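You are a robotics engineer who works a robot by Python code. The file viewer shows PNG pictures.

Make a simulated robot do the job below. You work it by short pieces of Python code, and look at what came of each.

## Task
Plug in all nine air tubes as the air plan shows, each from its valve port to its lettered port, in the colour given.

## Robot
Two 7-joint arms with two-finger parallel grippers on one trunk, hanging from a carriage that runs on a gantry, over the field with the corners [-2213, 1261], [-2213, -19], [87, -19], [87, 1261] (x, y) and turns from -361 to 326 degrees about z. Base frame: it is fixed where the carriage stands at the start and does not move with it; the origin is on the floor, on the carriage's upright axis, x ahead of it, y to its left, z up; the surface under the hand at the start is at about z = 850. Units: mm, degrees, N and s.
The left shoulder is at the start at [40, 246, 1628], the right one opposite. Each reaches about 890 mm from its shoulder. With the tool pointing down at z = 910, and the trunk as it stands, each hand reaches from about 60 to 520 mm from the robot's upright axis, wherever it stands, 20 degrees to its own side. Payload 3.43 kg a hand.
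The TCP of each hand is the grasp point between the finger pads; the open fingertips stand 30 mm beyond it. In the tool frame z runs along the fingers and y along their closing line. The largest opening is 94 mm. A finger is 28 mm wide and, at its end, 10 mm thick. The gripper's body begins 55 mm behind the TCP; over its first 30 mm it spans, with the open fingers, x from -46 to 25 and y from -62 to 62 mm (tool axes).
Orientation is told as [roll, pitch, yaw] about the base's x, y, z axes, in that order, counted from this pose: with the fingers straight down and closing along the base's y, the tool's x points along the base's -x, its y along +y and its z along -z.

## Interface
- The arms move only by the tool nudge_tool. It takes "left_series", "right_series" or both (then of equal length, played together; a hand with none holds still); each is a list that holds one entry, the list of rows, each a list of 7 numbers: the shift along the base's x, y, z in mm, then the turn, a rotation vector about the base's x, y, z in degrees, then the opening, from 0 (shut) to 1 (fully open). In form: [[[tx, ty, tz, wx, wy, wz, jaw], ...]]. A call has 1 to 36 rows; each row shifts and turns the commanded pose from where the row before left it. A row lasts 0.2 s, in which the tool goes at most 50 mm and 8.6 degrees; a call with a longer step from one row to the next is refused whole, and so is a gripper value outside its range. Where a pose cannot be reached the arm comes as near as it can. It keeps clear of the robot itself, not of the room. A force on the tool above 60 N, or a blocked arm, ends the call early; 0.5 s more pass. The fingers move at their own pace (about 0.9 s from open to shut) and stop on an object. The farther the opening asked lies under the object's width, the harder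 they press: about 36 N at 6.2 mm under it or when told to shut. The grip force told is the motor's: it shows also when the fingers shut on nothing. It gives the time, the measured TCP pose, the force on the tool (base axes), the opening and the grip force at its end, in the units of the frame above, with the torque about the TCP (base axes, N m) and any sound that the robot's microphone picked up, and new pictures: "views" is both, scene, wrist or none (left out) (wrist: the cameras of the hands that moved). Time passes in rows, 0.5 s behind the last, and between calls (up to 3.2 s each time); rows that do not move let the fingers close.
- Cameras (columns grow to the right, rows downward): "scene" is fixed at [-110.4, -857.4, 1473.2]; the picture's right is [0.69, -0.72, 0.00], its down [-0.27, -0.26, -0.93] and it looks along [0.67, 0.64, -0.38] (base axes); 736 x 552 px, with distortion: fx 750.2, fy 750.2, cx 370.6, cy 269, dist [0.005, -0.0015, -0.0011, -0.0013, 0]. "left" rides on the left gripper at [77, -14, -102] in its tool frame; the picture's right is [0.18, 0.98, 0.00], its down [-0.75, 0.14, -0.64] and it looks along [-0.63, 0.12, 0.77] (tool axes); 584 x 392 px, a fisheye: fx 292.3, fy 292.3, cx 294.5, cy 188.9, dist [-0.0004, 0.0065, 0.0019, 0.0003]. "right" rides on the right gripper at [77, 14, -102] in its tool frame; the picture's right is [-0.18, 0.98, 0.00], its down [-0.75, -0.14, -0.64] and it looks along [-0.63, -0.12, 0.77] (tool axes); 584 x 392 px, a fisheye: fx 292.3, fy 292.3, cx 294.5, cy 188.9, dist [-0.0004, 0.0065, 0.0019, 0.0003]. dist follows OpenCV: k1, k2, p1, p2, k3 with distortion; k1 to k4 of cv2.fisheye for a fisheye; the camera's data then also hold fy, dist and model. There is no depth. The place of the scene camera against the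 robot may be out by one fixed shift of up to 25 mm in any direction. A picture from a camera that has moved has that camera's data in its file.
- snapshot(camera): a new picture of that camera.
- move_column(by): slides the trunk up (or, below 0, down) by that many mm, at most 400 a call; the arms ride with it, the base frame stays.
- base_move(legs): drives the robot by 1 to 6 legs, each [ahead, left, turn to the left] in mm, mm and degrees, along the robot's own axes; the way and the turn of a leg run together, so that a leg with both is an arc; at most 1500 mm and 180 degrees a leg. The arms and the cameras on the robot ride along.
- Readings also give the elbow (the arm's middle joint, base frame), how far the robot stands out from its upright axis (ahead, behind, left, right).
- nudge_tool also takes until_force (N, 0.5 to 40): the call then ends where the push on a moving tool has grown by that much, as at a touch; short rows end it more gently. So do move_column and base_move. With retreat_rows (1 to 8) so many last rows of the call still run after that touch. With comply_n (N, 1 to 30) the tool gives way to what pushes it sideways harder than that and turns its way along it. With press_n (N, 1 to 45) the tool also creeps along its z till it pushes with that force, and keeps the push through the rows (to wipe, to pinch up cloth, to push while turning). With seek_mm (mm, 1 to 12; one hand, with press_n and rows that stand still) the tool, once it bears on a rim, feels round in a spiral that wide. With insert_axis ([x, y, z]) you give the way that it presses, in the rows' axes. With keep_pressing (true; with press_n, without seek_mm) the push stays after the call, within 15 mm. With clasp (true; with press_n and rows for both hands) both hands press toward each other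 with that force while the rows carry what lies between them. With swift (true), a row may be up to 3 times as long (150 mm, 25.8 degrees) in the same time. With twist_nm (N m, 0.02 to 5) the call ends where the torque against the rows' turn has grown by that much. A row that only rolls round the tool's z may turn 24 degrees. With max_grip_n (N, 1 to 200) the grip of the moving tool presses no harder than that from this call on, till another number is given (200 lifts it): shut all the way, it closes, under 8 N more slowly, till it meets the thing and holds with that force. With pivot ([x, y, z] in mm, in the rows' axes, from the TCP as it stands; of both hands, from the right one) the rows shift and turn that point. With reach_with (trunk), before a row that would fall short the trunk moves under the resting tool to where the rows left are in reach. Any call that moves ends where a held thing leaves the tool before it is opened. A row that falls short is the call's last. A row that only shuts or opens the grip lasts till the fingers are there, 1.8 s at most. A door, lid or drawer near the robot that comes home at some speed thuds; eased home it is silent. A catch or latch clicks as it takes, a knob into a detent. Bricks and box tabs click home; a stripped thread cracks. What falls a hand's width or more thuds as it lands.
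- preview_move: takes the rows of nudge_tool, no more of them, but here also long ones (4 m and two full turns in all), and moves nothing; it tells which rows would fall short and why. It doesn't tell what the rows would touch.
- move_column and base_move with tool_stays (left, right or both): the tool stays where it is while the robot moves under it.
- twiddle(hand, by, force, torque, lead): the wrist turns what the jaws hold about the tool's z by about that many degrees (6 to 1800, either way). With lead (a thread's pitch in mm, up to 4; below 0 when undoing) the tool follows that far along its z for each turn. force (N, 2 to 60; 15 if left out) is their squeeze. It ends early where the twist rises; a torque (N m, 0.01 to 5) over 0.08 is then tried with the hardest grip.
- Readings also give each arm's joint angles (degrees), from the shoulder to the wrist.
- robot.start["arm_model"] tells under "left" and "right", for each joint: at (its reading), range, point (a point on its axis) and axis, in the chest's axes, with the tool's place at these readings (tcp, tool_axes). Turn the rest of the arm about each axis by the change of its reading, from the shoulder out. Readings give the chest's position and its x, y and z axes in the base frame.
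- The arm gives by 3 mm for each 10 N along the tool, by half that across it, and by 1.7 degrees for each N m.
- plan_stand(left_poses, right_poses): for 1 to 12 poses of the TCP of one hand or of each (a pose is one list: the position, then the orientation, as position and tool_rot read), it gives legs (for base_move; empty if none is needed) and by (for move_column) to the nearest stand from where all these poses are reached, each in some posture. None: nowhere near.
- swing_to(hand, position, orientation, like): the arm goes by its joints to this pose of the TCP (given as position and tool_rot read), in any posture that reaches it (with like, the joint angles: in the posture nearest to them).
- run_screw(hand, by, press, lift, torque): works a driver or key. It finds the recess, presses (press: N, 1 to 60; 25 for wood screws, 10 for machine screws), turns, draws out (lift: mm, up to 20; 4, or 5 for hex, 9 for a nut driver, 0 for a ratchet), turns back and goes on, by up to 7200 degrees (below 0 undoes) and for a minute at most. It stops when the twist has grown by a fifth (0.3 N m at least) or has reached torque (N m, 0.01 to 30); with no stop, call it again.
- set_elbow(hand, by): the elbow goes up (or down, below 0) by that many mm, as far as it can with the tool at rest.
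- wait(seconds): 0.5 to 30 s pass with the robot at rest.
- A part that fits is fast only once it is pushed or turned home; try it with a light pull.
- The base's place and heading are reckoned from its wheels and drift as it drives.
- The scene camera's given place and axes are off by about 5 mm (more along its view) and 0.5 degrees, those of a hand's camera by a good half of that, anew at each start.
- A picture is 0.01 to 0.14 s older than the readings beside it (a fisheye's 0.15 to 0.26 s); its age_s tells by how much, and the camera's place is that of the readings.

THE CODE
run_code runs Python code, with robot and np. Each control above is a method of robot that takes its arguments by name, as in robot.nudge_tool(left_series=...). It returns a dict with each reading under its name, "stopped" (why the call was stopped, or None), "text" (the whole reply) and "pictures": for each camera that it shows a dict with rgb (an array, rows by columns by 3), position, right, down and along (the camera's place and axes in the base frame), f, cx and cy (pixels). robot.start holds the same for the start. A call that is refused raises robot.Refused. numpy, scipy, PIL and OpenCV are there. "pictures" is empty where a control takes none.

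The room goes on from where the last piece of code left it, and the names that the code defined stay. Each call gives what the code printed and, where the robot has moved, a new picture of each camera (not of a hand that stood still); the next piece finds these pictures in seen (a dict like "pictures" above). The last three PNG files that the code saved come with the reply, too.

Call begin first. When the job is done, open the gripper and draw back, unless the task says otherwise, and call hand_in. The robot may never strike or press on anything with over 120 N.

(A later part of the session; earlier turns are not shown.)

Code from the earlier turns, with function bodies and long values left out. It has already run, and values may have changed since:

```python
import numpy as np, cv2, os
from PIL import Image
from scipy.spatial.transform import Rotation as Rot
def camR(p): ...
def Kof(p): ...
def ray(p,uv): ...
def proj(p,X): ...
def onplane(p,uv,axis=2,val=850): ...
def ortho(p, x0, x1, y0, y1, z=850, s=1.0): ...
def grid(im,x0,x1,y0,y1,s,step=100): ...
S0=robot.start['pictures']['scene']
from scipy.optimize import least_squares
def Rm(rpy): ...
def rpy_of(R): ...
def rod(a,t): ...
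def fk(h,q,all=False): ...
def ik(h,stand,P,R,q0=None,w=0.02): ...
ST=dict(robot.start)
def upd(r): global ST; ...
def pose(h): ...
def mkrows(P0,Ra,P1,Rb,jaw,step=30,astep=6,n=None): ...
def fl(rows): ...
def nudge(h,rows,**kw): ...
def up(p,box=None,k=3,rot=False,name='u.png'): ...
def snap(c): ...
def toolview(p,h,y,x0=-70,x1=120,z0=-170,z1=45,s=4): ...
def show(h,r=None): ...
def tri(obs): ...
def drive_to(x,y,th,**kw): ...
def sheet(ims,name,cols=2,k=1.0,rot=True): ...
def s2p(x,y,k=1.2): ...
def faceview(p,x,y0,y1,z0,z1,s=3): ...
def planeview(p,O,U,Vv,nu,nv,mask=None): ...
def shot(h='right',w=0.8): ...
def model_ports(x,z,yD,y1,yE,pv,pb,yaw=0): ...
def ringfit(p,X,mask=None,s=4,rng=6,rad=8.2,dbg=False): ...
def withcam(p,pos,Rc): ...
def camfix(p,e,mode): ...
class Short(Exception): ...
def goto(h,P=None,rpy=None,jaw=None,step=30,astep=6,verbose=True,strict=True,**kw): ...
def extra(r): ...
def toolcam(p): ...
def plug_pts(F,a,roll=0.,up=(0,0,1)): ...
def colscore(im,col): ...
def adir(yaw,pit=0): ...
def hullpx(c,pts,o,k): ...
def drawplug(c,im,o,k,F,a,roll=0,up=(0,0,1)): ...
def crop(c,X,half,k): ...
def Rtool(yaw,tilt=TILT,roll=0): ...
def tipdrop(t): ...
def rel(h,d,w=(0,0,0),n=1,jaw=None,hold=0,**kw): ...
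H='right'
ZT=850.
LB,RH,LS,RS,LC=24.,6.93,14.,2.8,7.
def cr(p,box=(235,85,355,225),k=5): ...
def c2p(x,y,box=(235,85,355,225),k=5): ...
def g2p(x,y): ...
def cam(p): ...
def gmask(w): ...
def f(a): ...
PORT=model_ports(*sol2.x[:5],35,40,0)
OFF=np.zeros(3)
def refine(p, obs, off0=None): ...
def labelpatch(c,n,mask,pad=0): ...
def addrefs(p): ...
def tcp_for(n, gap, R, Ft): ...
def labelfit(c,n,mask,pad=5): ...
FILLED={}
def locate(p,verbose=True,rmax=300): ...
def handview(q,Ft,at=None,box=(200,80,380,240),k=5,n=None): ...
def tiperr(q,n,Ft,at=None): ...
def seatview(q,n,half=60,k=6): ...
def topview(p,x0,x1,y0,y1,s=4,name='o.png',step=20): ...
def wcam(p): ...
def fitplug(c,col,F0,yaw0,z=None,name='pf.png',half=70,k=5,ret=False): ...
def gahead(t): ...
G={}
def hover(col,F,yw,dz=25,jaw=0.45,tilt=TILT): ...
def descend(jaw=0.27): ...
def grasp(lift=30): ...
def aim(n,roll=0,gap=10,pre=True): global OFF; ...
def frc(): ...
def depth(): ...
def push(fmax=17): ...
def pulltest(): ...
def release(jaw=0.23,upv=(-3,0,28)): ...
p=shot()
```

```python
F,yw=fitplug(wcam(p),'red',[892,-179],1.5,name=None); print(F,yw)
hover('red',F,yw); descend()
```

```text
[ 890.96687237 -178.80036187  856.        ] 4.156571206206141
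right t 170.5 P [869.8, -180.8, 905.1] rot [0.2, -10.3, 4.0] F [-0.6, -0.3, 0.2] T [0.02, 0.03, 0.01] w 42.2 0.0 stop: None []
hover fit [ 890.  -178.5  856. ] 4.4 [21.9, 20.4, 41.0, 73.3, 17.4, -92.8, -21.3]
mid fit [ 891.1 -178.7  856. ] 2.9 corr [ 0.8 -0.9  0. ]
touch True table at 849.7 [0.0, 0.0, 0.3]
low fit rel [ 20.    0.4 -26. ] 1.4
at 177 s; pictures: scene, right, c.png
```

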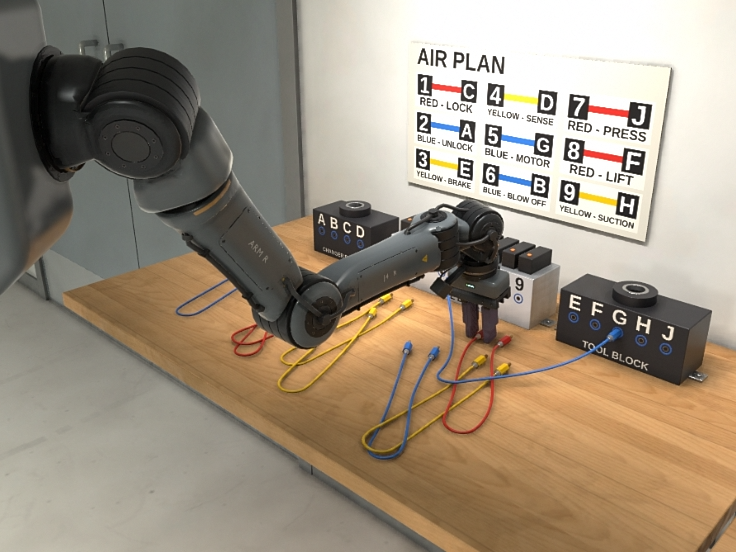

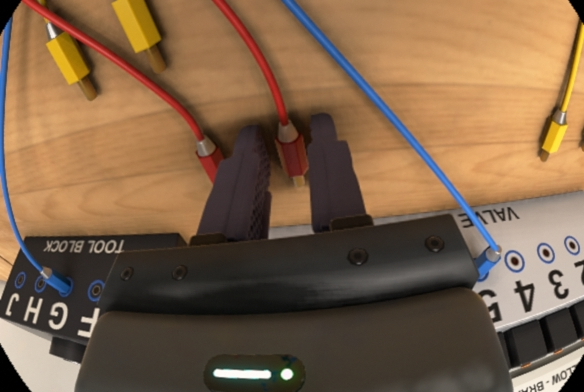

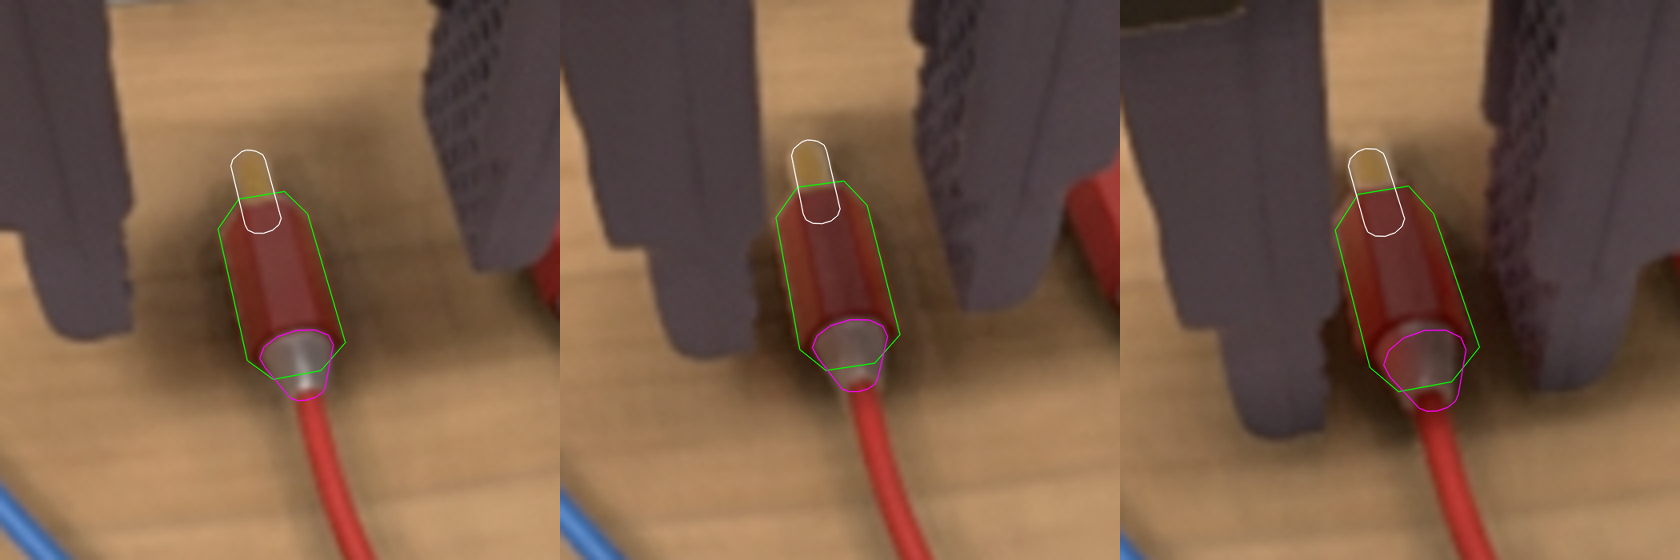

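```python
rel(H,[-0.8,0,0.2]); G['d'][0]=22
grasp(35)
aim('8'); push(); pulltest(); release()
```

```text
grip 12.4 36.3
right t 179.7 P [866.7, -180.4, 917.1] rot [-0.1, -9.9, 4.6] F [-0.4, 0.0, 0.4] T [0.01, -0.01, -0.01] w 12.4 36.1 stop: None []
locate [-0.1  -0.08 -0.73  0.07 -0.02 -0.01] o2:0.0 o3:0.1 L3:0.1 o4:0.1 L4:0.0 L5:0.1 o6:0.1 L6:0.1 o7:0.1 oE:0.1 LE:0.0 oF:0.1 LF:0.1
 tip [-9.54 -0.71  0.71] dw [-0.2  0.   0.1] [0.4, 0.0, -0.5]
 tip [-3.67  0.12 -0.  ] dw [-0.2  0.   0.1] [-0.6, 0.1, 0.2]
1.0:[-1.1, -1.6, 0.0] | 2.5:[-1.8, -0.2, 0.6] | 4.0:[-3.1, -0.6, 0.2] | 5.5:[-3.1, 0.3, -0.4] | 7.0:[-2.6, -0.1, 0.5] | 8.5:[-3.8, -0.9, -0.6] | 10.0:[-7.3, -0.1, 2.3] | 11.5:[-9.3, 0.2, 1.1] | 13.0:[-10.5, -0.6, 2.6] | 14.5:[-11.5, -1.0, 3.0] | 16.0:[-8.5, 0.1, 1.8]['heard: snap'] | 17.5:[-8.5, -0.4, -0.2] | 19.0:[-13.3, -0.1, 3.7] | 20.5:[-16.2, -0.6, 4.1] | 22.0:[-19.4, 0.1, 4.9]
snap True depth [12.96  0.17 -0.51]
pull [ 7.1  0.1 -6.9] depth [12.88  0.17 -0.31]
rest [ 4.3 -1.2 -8.6]
open force [-0.6 -0.6 -0.6]
at 212 s; pictures: scene, right, h.png, s.png
```

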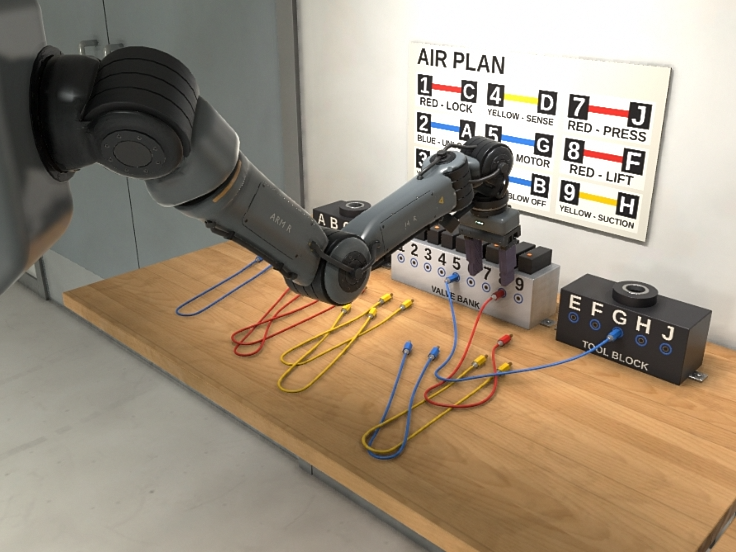

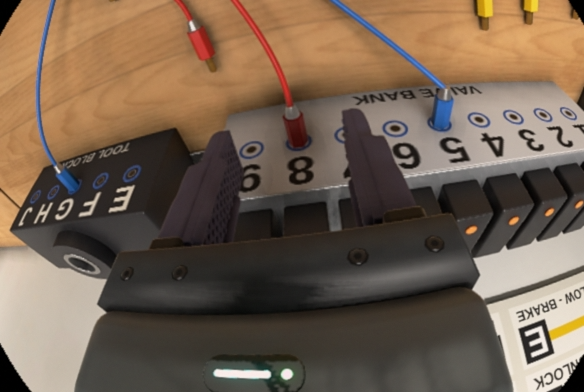

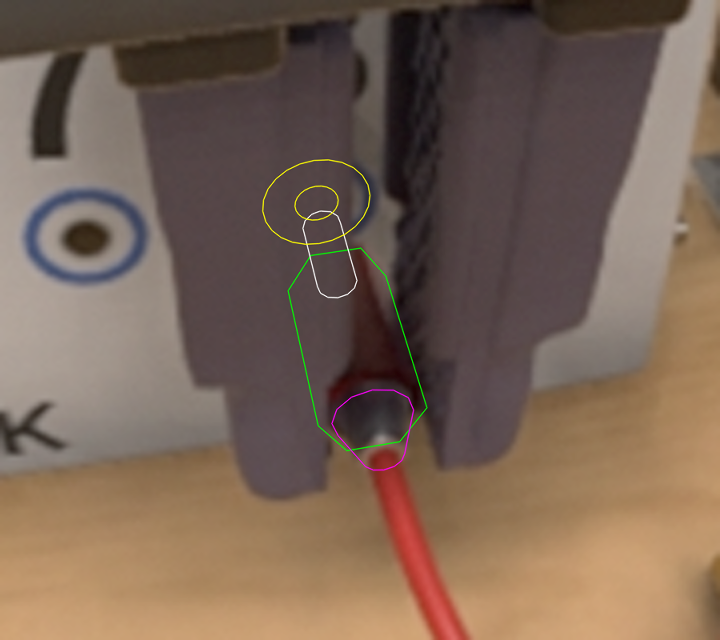

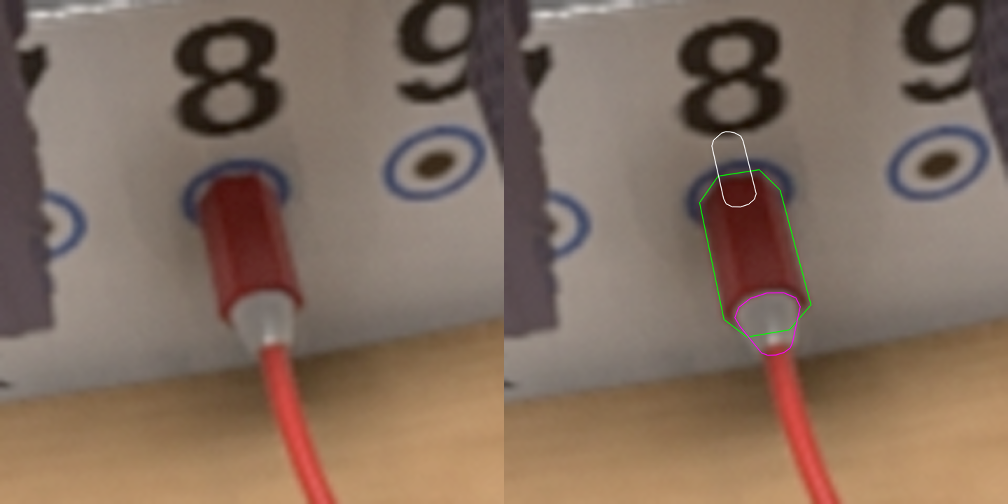

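```python
MARG=3.3
def push(fmax=17):
    x=G['e'][0]; snapd=False; log=[]; adj=np.zeros(2)
    r=rel(H,[-0.5-x,0,0],n=2,hold=2); x=-0.5
    for i in range(22):
        r=rel(H,[1.5,adj[0],adj[1]],hold=3); x+=1.5; f=frc(); s=[l for l in extra(r)]
        snapd|=any('snap' in l or 'click' in l for l in s)
        log.append(f"{x:.1f}:{f.tolist()}{s if s else ''}")
        g=f[1:]+[0,0.25*f[0]]
        adj=np.clip(0.1*g*(np.abs(g)>1.2),-0.4,0.4)*(x<13)
        if r['stopped']: break
        if -f[0]>7 and x<5: print('\n'.join(log)); print('depth',depth()); raise Short('rim')
        if -f[0]>fmax: break
    print(' | '.join(log)); e=depth(); print('snap',snapd,'depth',np.round(e,2)); G['snap']=snapd; G['dep']=e
    if not snapd or e[0]<12: raise Short('not home')
F,yw=fitplug(wcam(seen_p:=shot()),'red',[894,-223],3,name='pf.png'); print(F,yw)
hover('red',F,yw); descend()
```

```text
[ 894.52127156 -221.46915152  856.        ] 3.812975058360956
right t 214.7 P [873.0, -221.3, 906.9] rot [-0.2, -9.9, 4.1] F [1.2, 0.2, 0.2] T [0.0, -0.01, 0.0] w 42.1 0.1 stop: None []
hover fit [ 895.2 -221.7  856. ] 3.7 [21.4, 22.5, 45.9, 71.6, 14.8, -92.6, -23.7]
mid fit [ 896.2 -222.   856. ] 3.3 corr [ 0.8 -0.1  0. ]
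touch True table at 852.2 [0.5, 0.0, 0.5]
low fit rel [ 20.4   1.1 -26. ] 0.1
at 221 s; pictures: scene, right, pf.png, c.png
```

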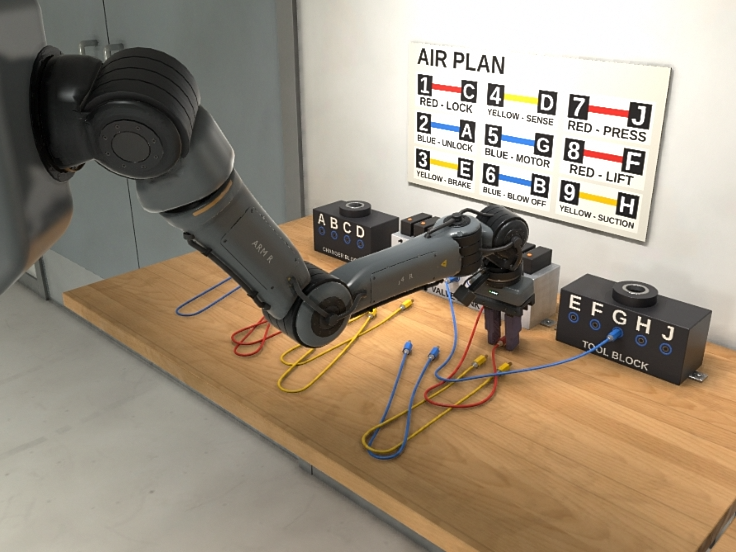

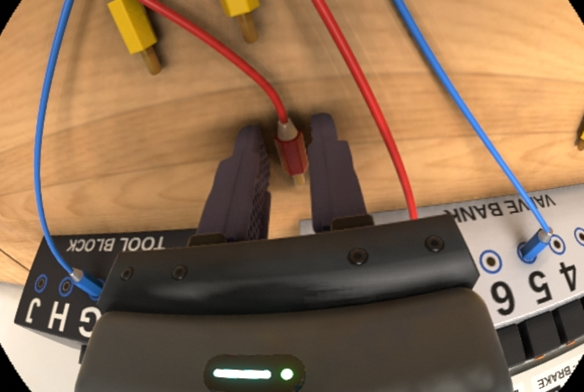

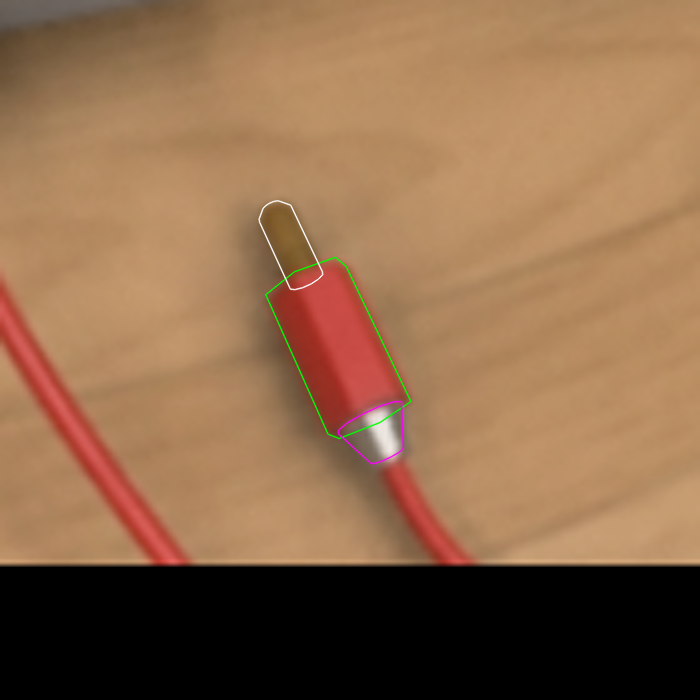

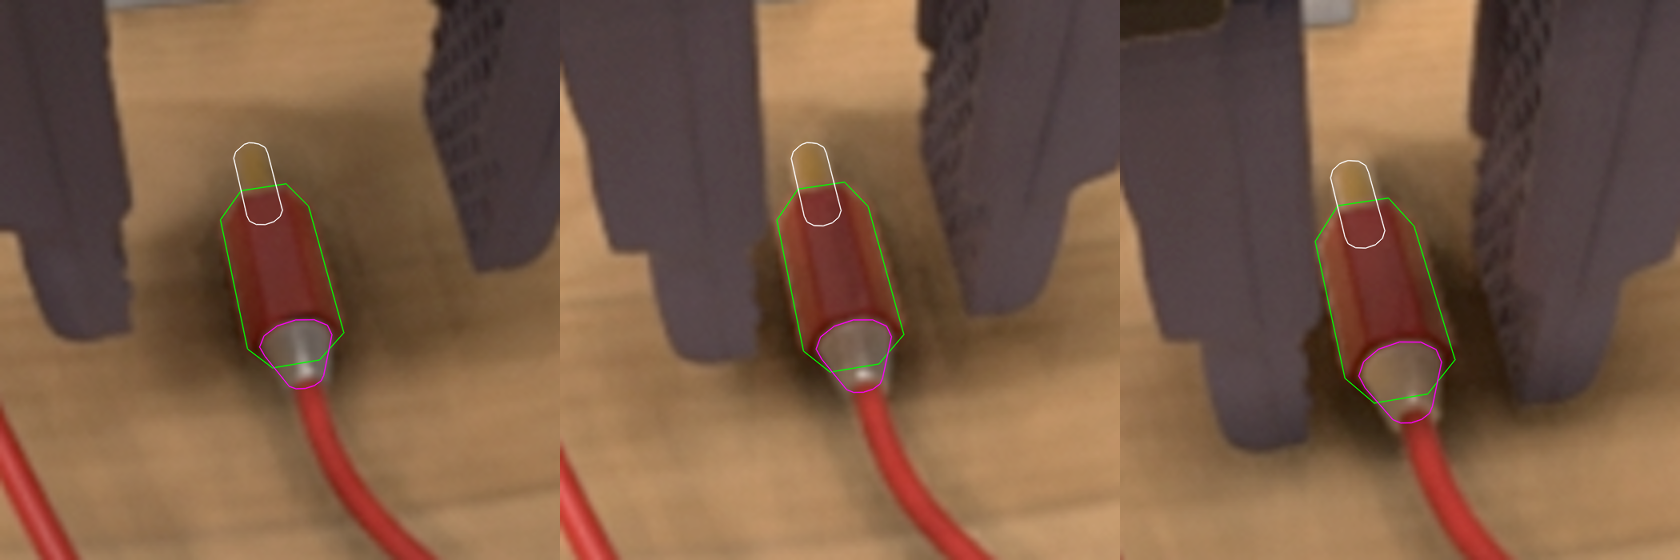

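```python
def finetouch():
    log=[]
    for i in range(12):
        rel(H,[0,0,-0.5],hold=3); f=frc(); log.append((ST['right_position'][2],f[2]))
        if f[2]>1.6: break
    print('finetouch',[(float(a),float(b)) for a,b in log])
    rel(H,[0,0,0.4])
def lowfit():
    col,F,yw,tilt=G['col'],G['F'],G['yw'],G['tilt']
    p=shot(); zt=p['P'][2]-tipdrop(tilt); print('table at',round(zt,1),ST['right_contact_force'])
    F2,yw2,im=fitplug(wcam(p),col,F,yw,z=p['P'][2]+OFF[2]-tipdrop(tilt)+6,name=None,ret=True); G['ims'].append(im)
    d=rod([0,0,1],-np.radians(yw))@(F2-p['P']-OFF); print('low fit rel',np.round(d,1),round(yw2-yw,1))
    G.update(d=d,pl=p,zt=zt)
    sheet(G['ims'][-3:],'c.png',len(G['ims'][-3:]),0.8)
    if abs(zt+OFF[2]-ZT)>2.5: raise Short('touch not as expected')
finetouch(); lowfit()
```

```text
finetouch [(884.2, 0.1), (884.1, 2.7)]
table at 852.1 [-0.6, -0.2, 2.3]
low fit rel [ 20.3   1.1 -26. ] 0.2
at 224 s; pictures: scene, c.png
```

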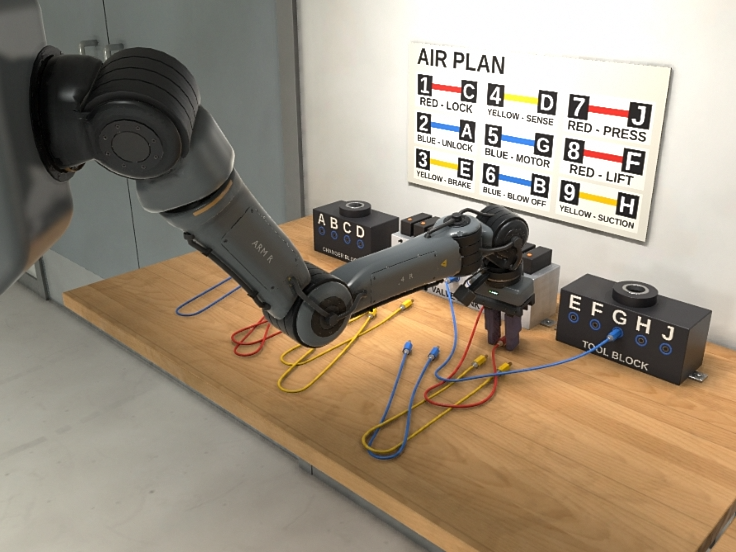

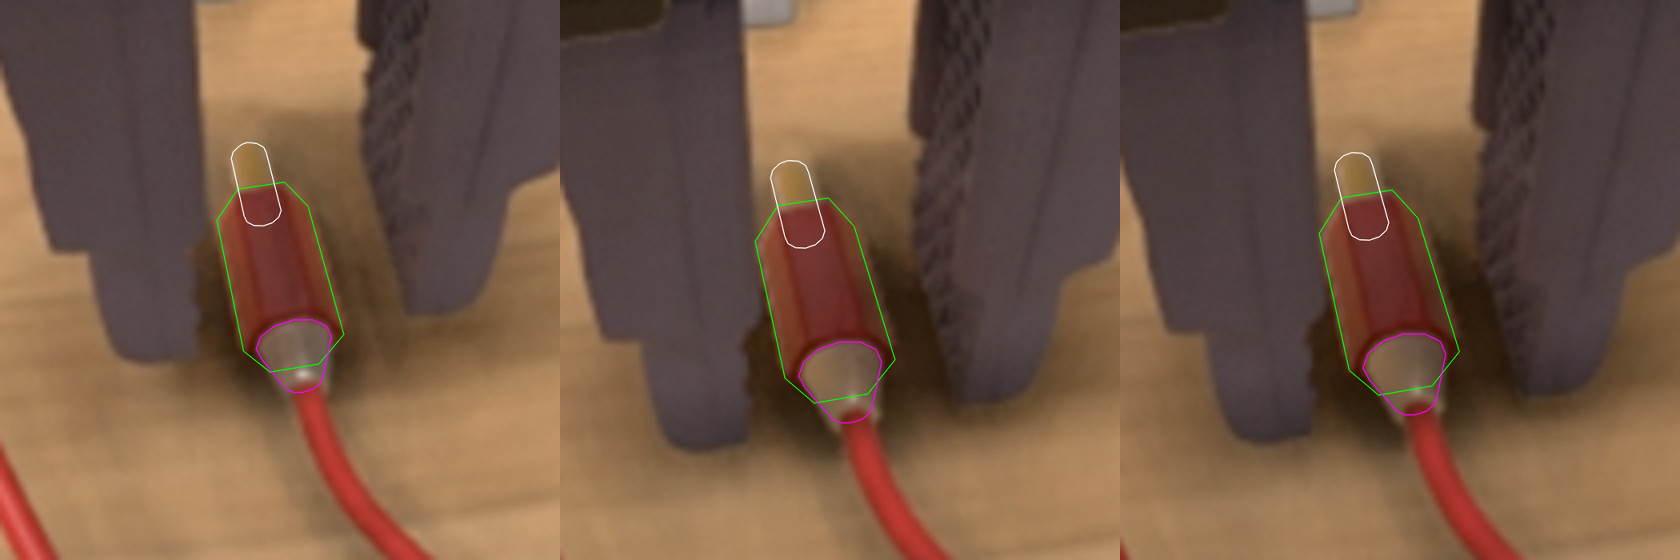

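```python
q=locate(G['pl']); print(q['P'],G['pl']['P'],rpy_of(q['R']))
```

```text
locate [ 1.33 -1.83 -2.44 -0.13 -0.01  0.12] o4:0.2 L4:0.1 L5:0.1 o6:0.2 L6:0.1 oH:0.1 LH:0.1
[ 874.42754158 -223.83470515  881.66224309] [ 873.1 -222.   884.1] [  0.17250019 -10.2003334    3.94401788]
at 224 s; pictures: none, as the robot has not moved
```

```python
def lowfit():
    col,F,yw,tilt=G['col'],G['F'],G['yw'],G['tilt']
    p=shot(); zt=p['P'][2]+OFF[2]-tipdrop(tilt)
    q=locate(p,False,rmax=380); zq=None if q is None else q['P'][2]-tipdrop(tilt)
    print('table at',round(zt,1),'by picture',zq and round(zq,1),ST['right_contact_force'])
    F2,yw2,im=fitplug(wcam(p),col,F,yw,z=p['P'][2]+OFF[2]-tipdrop(tilt)+6,name=None,ret=True); G['ims'].append(im)
    d=rod([0,0,1],-np.radians(yw))@(F2-p['P']-OFF); print('low fit rel',np.round(d,1),round(yw2-yw,1))
    G.update(d=d,pl=p,zt=zt)
    sheet(G['ims'][-3:],'c.png',len(G['ims'][-3:]),0.8)
    if abs(zt-ZT)>2.2 and (zq is None or abs(zq-ZT)>1.5): raise Short('touch not as expected')
def shift_low():
    d=G['d']; e=np.array([d[0]-gahead(G['tilt']),d[1],0])
    if abs(e[0])>1.1 or abs(e[1])>1.8:
        rel(H,[0,0,2.5]); rel(H,rod([0,0,1],np.radians(G['yw']))@e); r=rel(H,[0,0,-6],n=6,until_force=3); lowfit()
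def descend(jaw=0.27):
    col,F,yw,tilt=G['col'],G['F'],G['yw'],G['tilt']
    P=F-gahead(tilt)*adir(yw); P[2]=ZT+tipdrop(tilt)+16
    goto(H,P-OFF,Rtool(yw,tilt),jaw=jaw,step=10,verbose=False); p=shot()
    F,yw2,im=fitplug(wcam(p),col,F,yw,name=None,ret=True); G['ims'].append(im)
    d=F-gahead(tilt)*adir(yw)-(p['P']+OFF); d[2]=0; print('mid fit',np.round(F,1),round(yw2,1),'corr',np.round(d,1))
    if np.linalg.norm(d)>6 or abs(yw2-yw)>8: sheet(G['ims'],'c.png',len(G['ims']),0.8); raise Short('fit jumped')
    rel(H,d+[0,0,-2],n=1)
    r=rel(H,[0,0,-9],n=4,until_force=3)
    if not r['stopped']: r=rel(H,[0,0,-10],n=9,until_force=3)
    lowfit()
    if not r['stopped']: raise Short('no touch')
    shift_low()
shift_low(); grasp(40)
goto(H,[880,-300,950],Rtool(0),step=15)
aim('F'); push(); pulltest(); release()
```

```text
table at 850.5 by picture 849.6 [-0.2, -0.4, 0.4]
low fit rel [ 22.1  -0.2 -26. ] 0.8
grip 12.2 35.9
right t 229.7 P [873.5, -221.6, 922.0] rot [0.2, -10.3, 3.9] F [0.3, -0.1, 1.0] T [-0.04, 0.03, -0.02] w 12.2 35.7 stop: None []
right t 232.2 P [879.3, -300.4, 950.8] rot [-0.2, -9.6, -0.1] F [-0.1, -0.4, 0.3] T [0.0, 0.0, 0.0] w 12.2 35.9 stop: None []
locate [ 0.23 -0.11 -1.22  0.14 -0.01  0.01] o7:0.1 L8:0.2 o9:0.1 L9:0.0 oE:0.1 oH:0.0 oJ:0.1
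 tip [-8.75 -0.24 -0.49] dw [-0.1  0.   0.1] [-0.5, -0.1, -0.8]
 tip [-4.47 -0.34 -0.64] dw [-0.1  0.   0.1] [0.8, -0.3, 0.0]
 tip [-3.7   0.41  0.3 ] dw [-0.2  0.   0.1] [-0.5, -0.7, 0.6]
 tip [-4.46 -0.23  0.17] dw [-0.2  0.   0.1] [0.2, 0.6, -0.5]
1.0:[0.4, 0.1, 0.4] | 2.5:[0.8, 0.0, -0.3] | 4.0:[-1.2, 0.5, 1.3] | 5.5:[-2.2, 1.1, 0.7] | 7.0:[-5.2, 2.4, 2.4] | 8.5:[-2.9, 0.3, 0.8] | 10.0:[-5.5, 0.1, 2.1] | 11.5:[-6.7, -0.1, 2.7] | 13.0:[-9.9, 1.0, 3.8] | 14.5:[-11.3, 1.0, 4.9] | 16.0:[-8.4, 1.2, 3.0] | 17.5:[-9.5, 0.5, 3.1]['heard: snap'] | 19.0:[-11.1, 0.8, 4.9] | 20.5:[-15.2, 0.1, 6.6] | 22.0:[-19.3, 1.4, 7.3]
snap True depth [14.87 -0.02 -0.47]
pull [ 5.6 -0.5 -4.9] depth [ 1.488e+01  1.000e-02 -2.800e-01]
rest [ 1.9 -0.3 -3.1]
open force [ 0.3 -0.2  0.6]
at 266 s; pictures: scene, right, c.png, h.png, s.png
```

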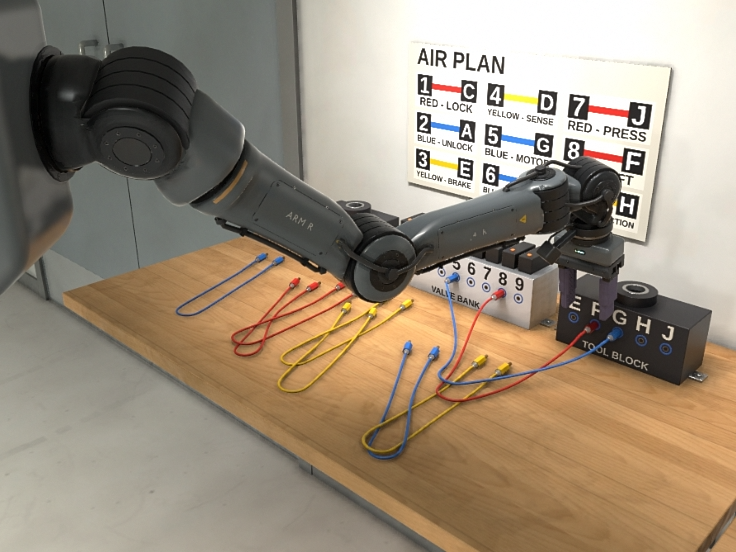

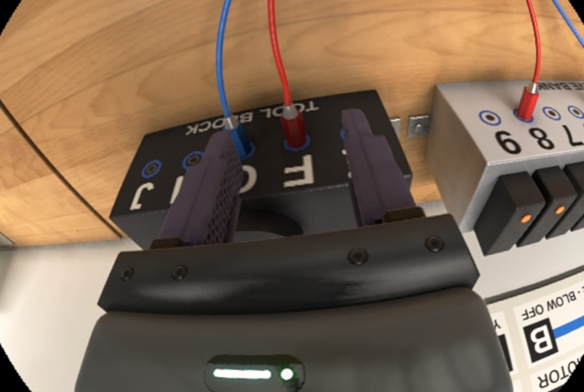

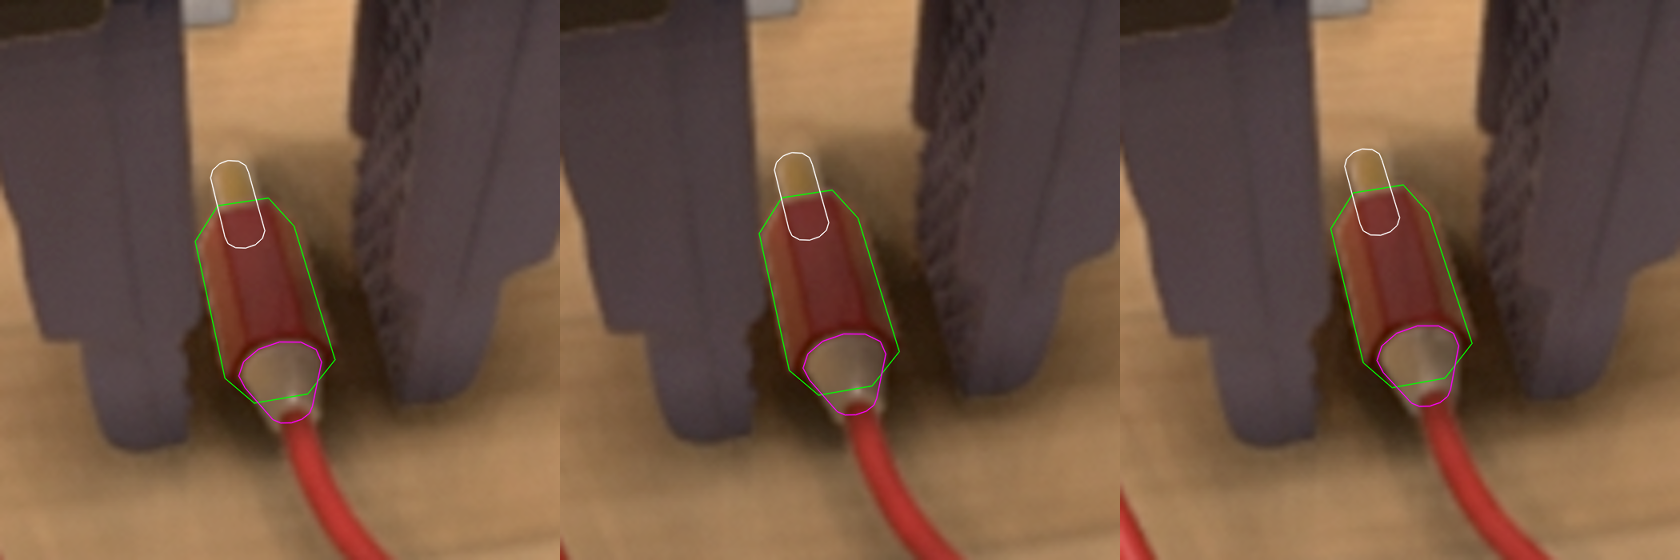

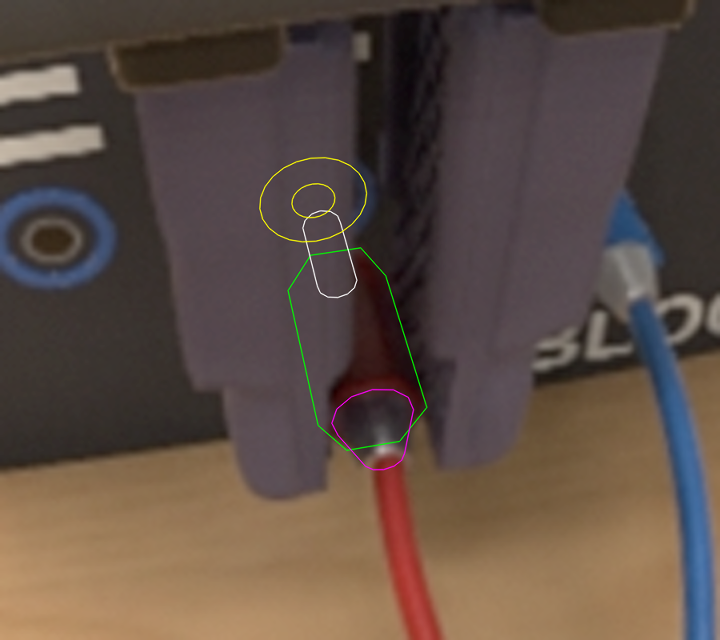

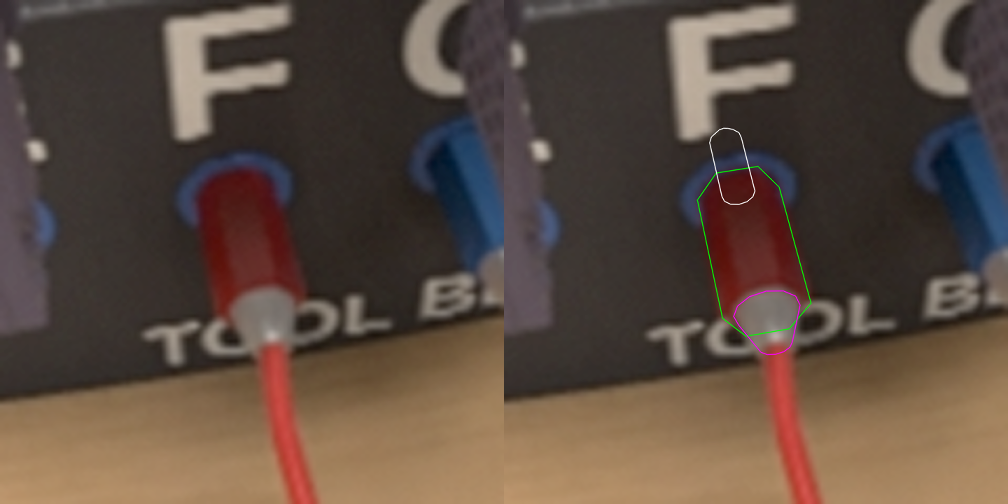

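```python
goto(H,[840,-280,970],Rtool(0,18),jaw=0.8)
goto(H,[770,-262,935],Rtool(0,15),jaw=0.8); p=shot(); print(ST['right_joint angles'])
topview(p,700,900,-390,-110);
```

```text
right t 267.0 P [839.7, -280.6, 969.8] rot [0.3, -18.0, -0.2] F [0.1, 0.4, 0.5] T [0.01, 0.03, 0.0] w 75.4 0.1 stop: None []
right t 268.0 P [770.4, -263.6, 934.9] rot [0.1, -15.3, -0.2] F [0.7, 0.3, -0.5] T [0.02, 0.0, -0.01] w 75.4 0.1 stop: None []
[7.6, 10.6, 55.1, 101.2, 15.0, -99.7, -25.1]
at 269 s; pictures: scene, right, o.png
```

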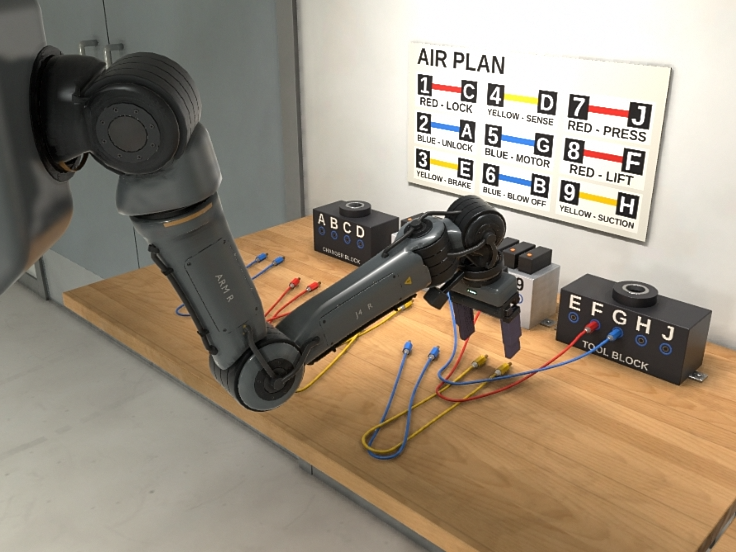

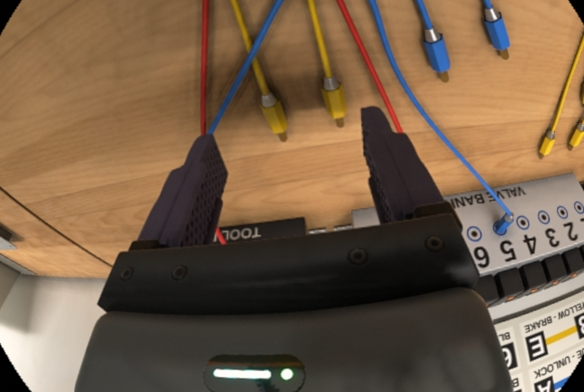

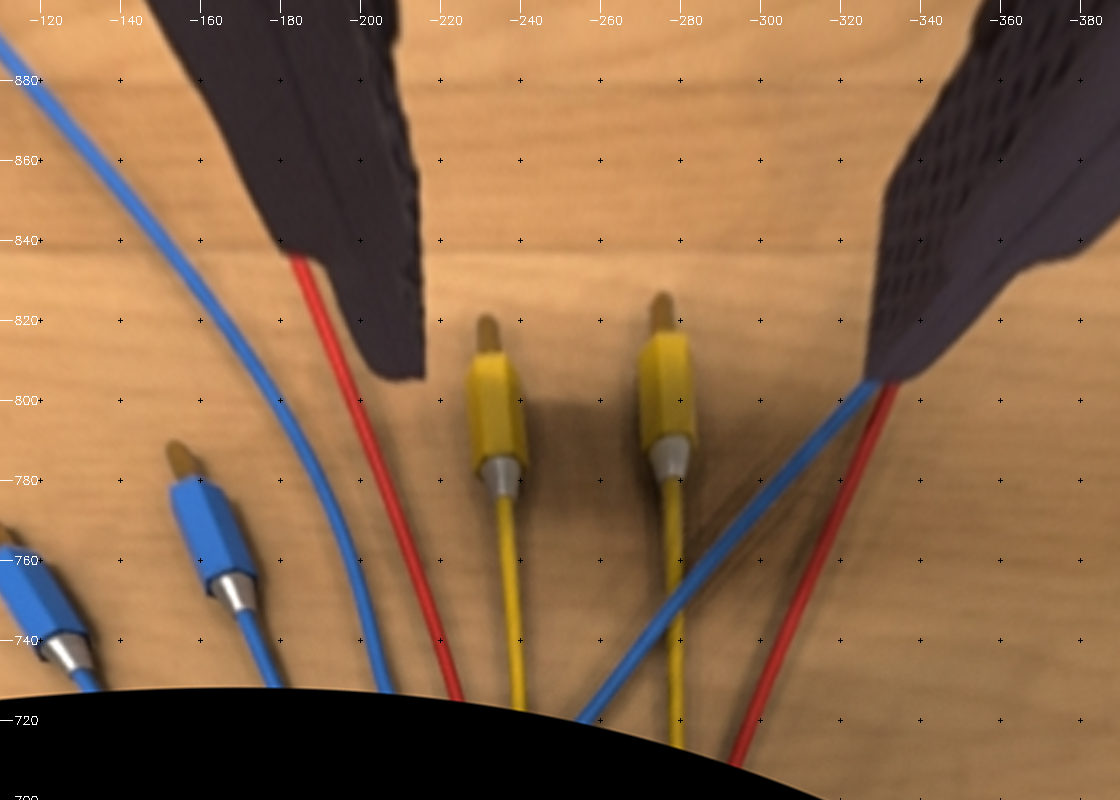

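```python
F,yw=fitplug(wcam(p),'yellow',[808,-233],4,name='pf.png'); print(F,yw)
hover('yellow',F,yw); descend()
```

```text
[ 807.01887376 -232.69690948  856.        ] 5.832304162582863
right t 269.8 P [783.3, -232.7, 908.0] rot [0.0, -10.0, 6.0] F [0.2, -0.4, 0.1] T [0.0, -0.02, -0.01] w 42.6 0.1 stop: None []
hover fit [ 806.  -231.6  856. ] 5.0 [9.7, 12.6, 50.8, 93.4, 13.0, -99.9, -25.3]
mid fit [ 806.6 -231.5  856. ] 6.1 corr [-0.1  0.1  0. ]
table at 849.8 by picture 849.9 [-0.9, -0.1, 0.1]
low fit rel [ 22.    1.1 -26. ] 2.3
at 277 s; pictures: scene, right, pf.png, c.png
```

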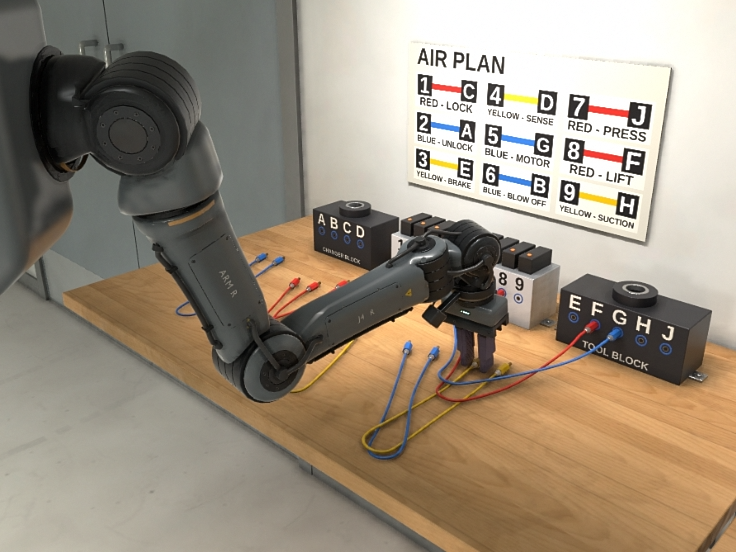

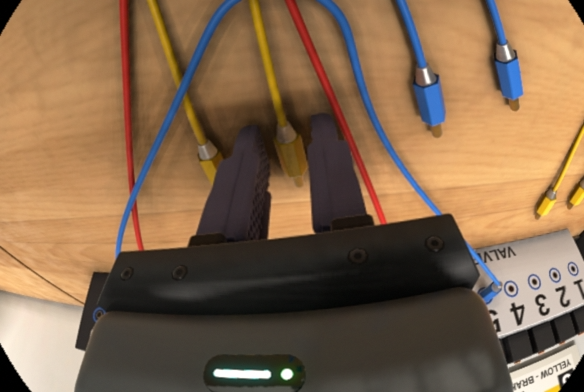

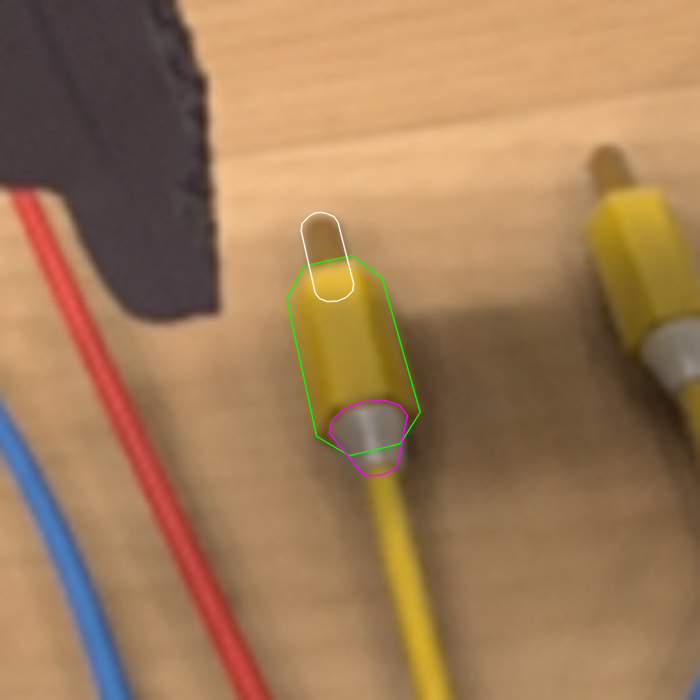

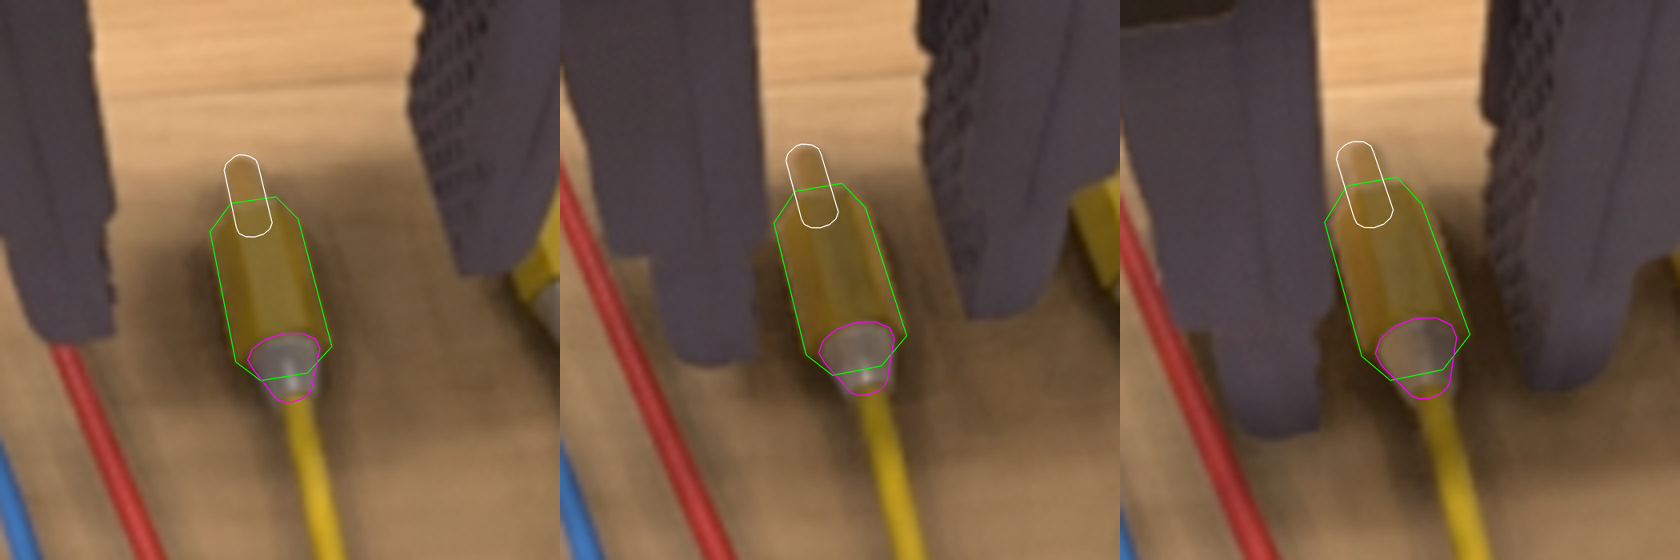

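```python
grasp(15)
goto(H,[860,-212,915],Rtool(0),step=10,until_force=6)
assert not ST['stopped']
aim('9'); push(); pulltest(); release()
```

```text
grip 12.5 36.0
right t 278.5 P [783.6, -233.5, 897.6] rot [0.0, -10.1, 5.0] F [0.3, -0.2, -0.7] T [-0.01, 0.05, 0.01] w 12.5 35.8 stop: None []
right t 283.1 P [859.8, -211.4, 916.2] rot [-0.2, -9.9, 0.2] F [-0.1, -0.4, 0.0] T [-0.01, 0.0, 0.0] w 12.5 36.3 stop: None []
locate [ 0.32 -0.68  0.28  0.   -0.02  0.02] o3:0.0 o4:0.0 L4:0.0 L5:0.1 o6:0.1 L6:0.1 o7:0.1 oE:0.1 LF:0.0 LG:0.0
 tip [-10.2   -0.23  -0.36] dw [-0.1  0.2 -0.2] [0.6, 0.1, -1.0]
 tip [-4.27  0.43  0.15] dw [-0.1  0.2 -0.2] [-0.1, -0.5, -0.2]
 tip [-4.25  0.36  0.2 ] dw [-0.1  0.2 -0.2] [-0.3, -0.3, -0.2]
 tip [-3.59 -0.35  0.13] dw [-0.1  0.2 -0.2] [-0.4, -0.3, 1.1]
1.0:[-0.2, -0.2, -0.4] | 2.5:[-0.4, -0.3, -0.3] | 4.0:[-2.4, 0.2, 0.3] | 5.5:[-4.7, -0.3, 1.2] | 7.0:[-4.9, 1.2, 1.5] | 8.5:[-3.7, 1.0, 1.5] | 10.0:[-3.4, 1.5, 2.7] | 11.5:[-6.5, 1.1, 2.1] | 13.0:[-9.7, 0.5, 4.0] | 14.5:[-10.9, -0.3, 4.3] | 16.0:[-8.7, 0.5, 5.0] | 17.5:[-8.8, -0.1, 3.8]['heard: snap'] | 19.0:[-13.1, 1.2, 5.6] | 20.5:[-14.5, 0.6, 6.9] | 22.0:[-19.7, 1.1, 7.0]
snap True depth [13.85  0.22 -0.19]
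pull [ 7.2  0.5 -2.5] depth [1.38e+01 2.20e-01 1.00e-02]
rest [ 1.4  1.3 -1. ]
open force [0.3 0.3 0.1]
at 318 s; pictures: scene, right, h.png, s.png
```

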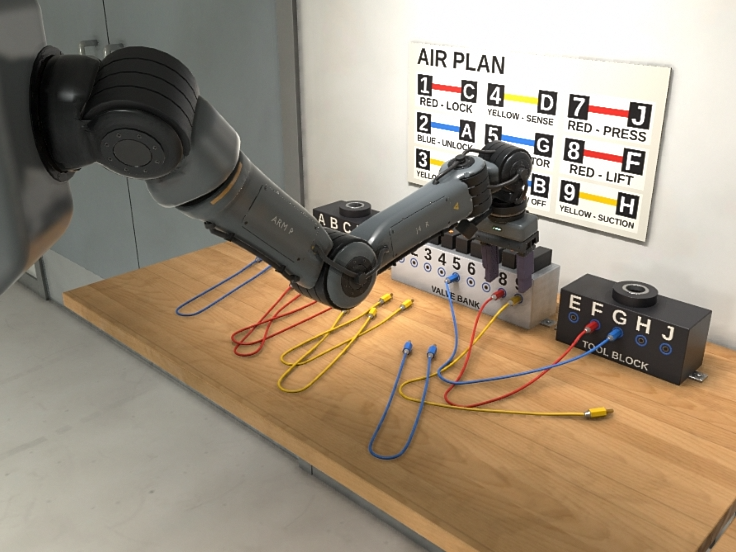

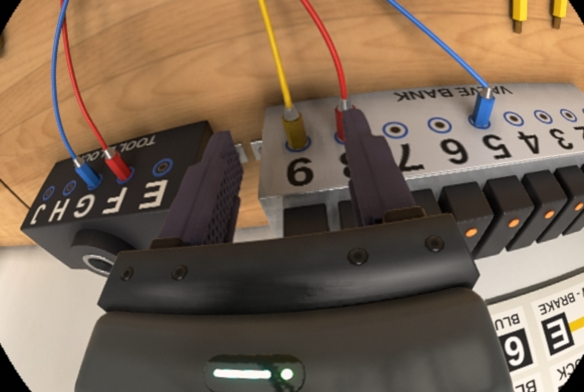

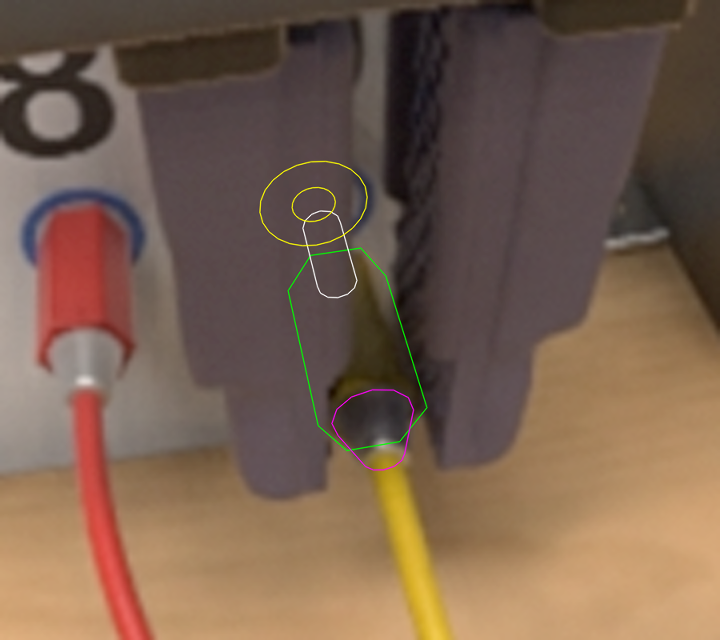

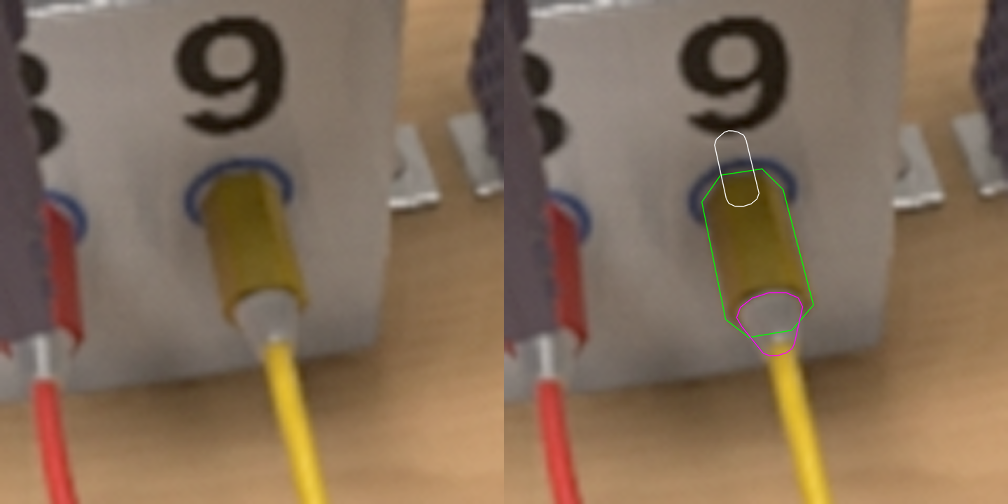

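```python
# scene camera fit: ports (from the 3x crop) and plugs measured by the hand camera
def z2p(x,y): return np.array([300+(x+0.5)/3-0.5,30+(y+0.5)/3-0.5])
pp={'B':(103,614),'C':(141,628),'D':(181,641),'1':(303,684),'2':(342,697),'3':(383,711),'4':(425,725),'5':(468,740),'6':(512,755),'7':(558,771),'8':(606,788),'9':(655,804),'E':(821,861),'F':(885,884),'G':(953,906),'H':(1024,931),'J':(1097,956)}
X=[PORT[n] for n in pp]; U=[z2p(*pp[n]) for n in pp]
for F_,yw_,uv in(([854.5,-436,856],21,(1223,790)),([891,-178.7,856],3.5,(966,665)),([895.5,-221.8,856],3.5,(1012,680)),([807,-232,856],5,(961,719))):
    X.append(np.array(F_)-12*adir(yw_)); U.append((np.array(uv)+0.5)/2-0.5)
X=np.array(X); U=np.array(U)
def scam(p,a): return withcam(p,S0['position']+a[:3],Rot.from_rotvec(np.radians(a[3:])).as_matrix()@camR(S0))
ss=least_squares(lambda a:np.r_[(proj(scam(S0,a),X)-U).ravel()/0.4,a[:3]/20,a[3:]/0.5],np.zeros(6)); SA=ss.x; print(np.round(SA,2),np.abs(ss.fun[:-6]).max()*0.4)
def scenetop(x0=450,x1=1000,y0=-620,y1=520,s=1.3,name='top.png'):
    p=robot.snapshot(camera='scene')['pictures']['scene']
    Image.fromarray(grid(ortho(scam(p,SA),x0,x1,y0,y1,ZT+5,s),x0,x1,y0,y1,s,50)).save(name)
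scenetop()
```

```text
[-8.99 17.23 -6.39  0.39 -0.72  0.13] 0.8866398472281389
at 318 s; pictures: top.png
```

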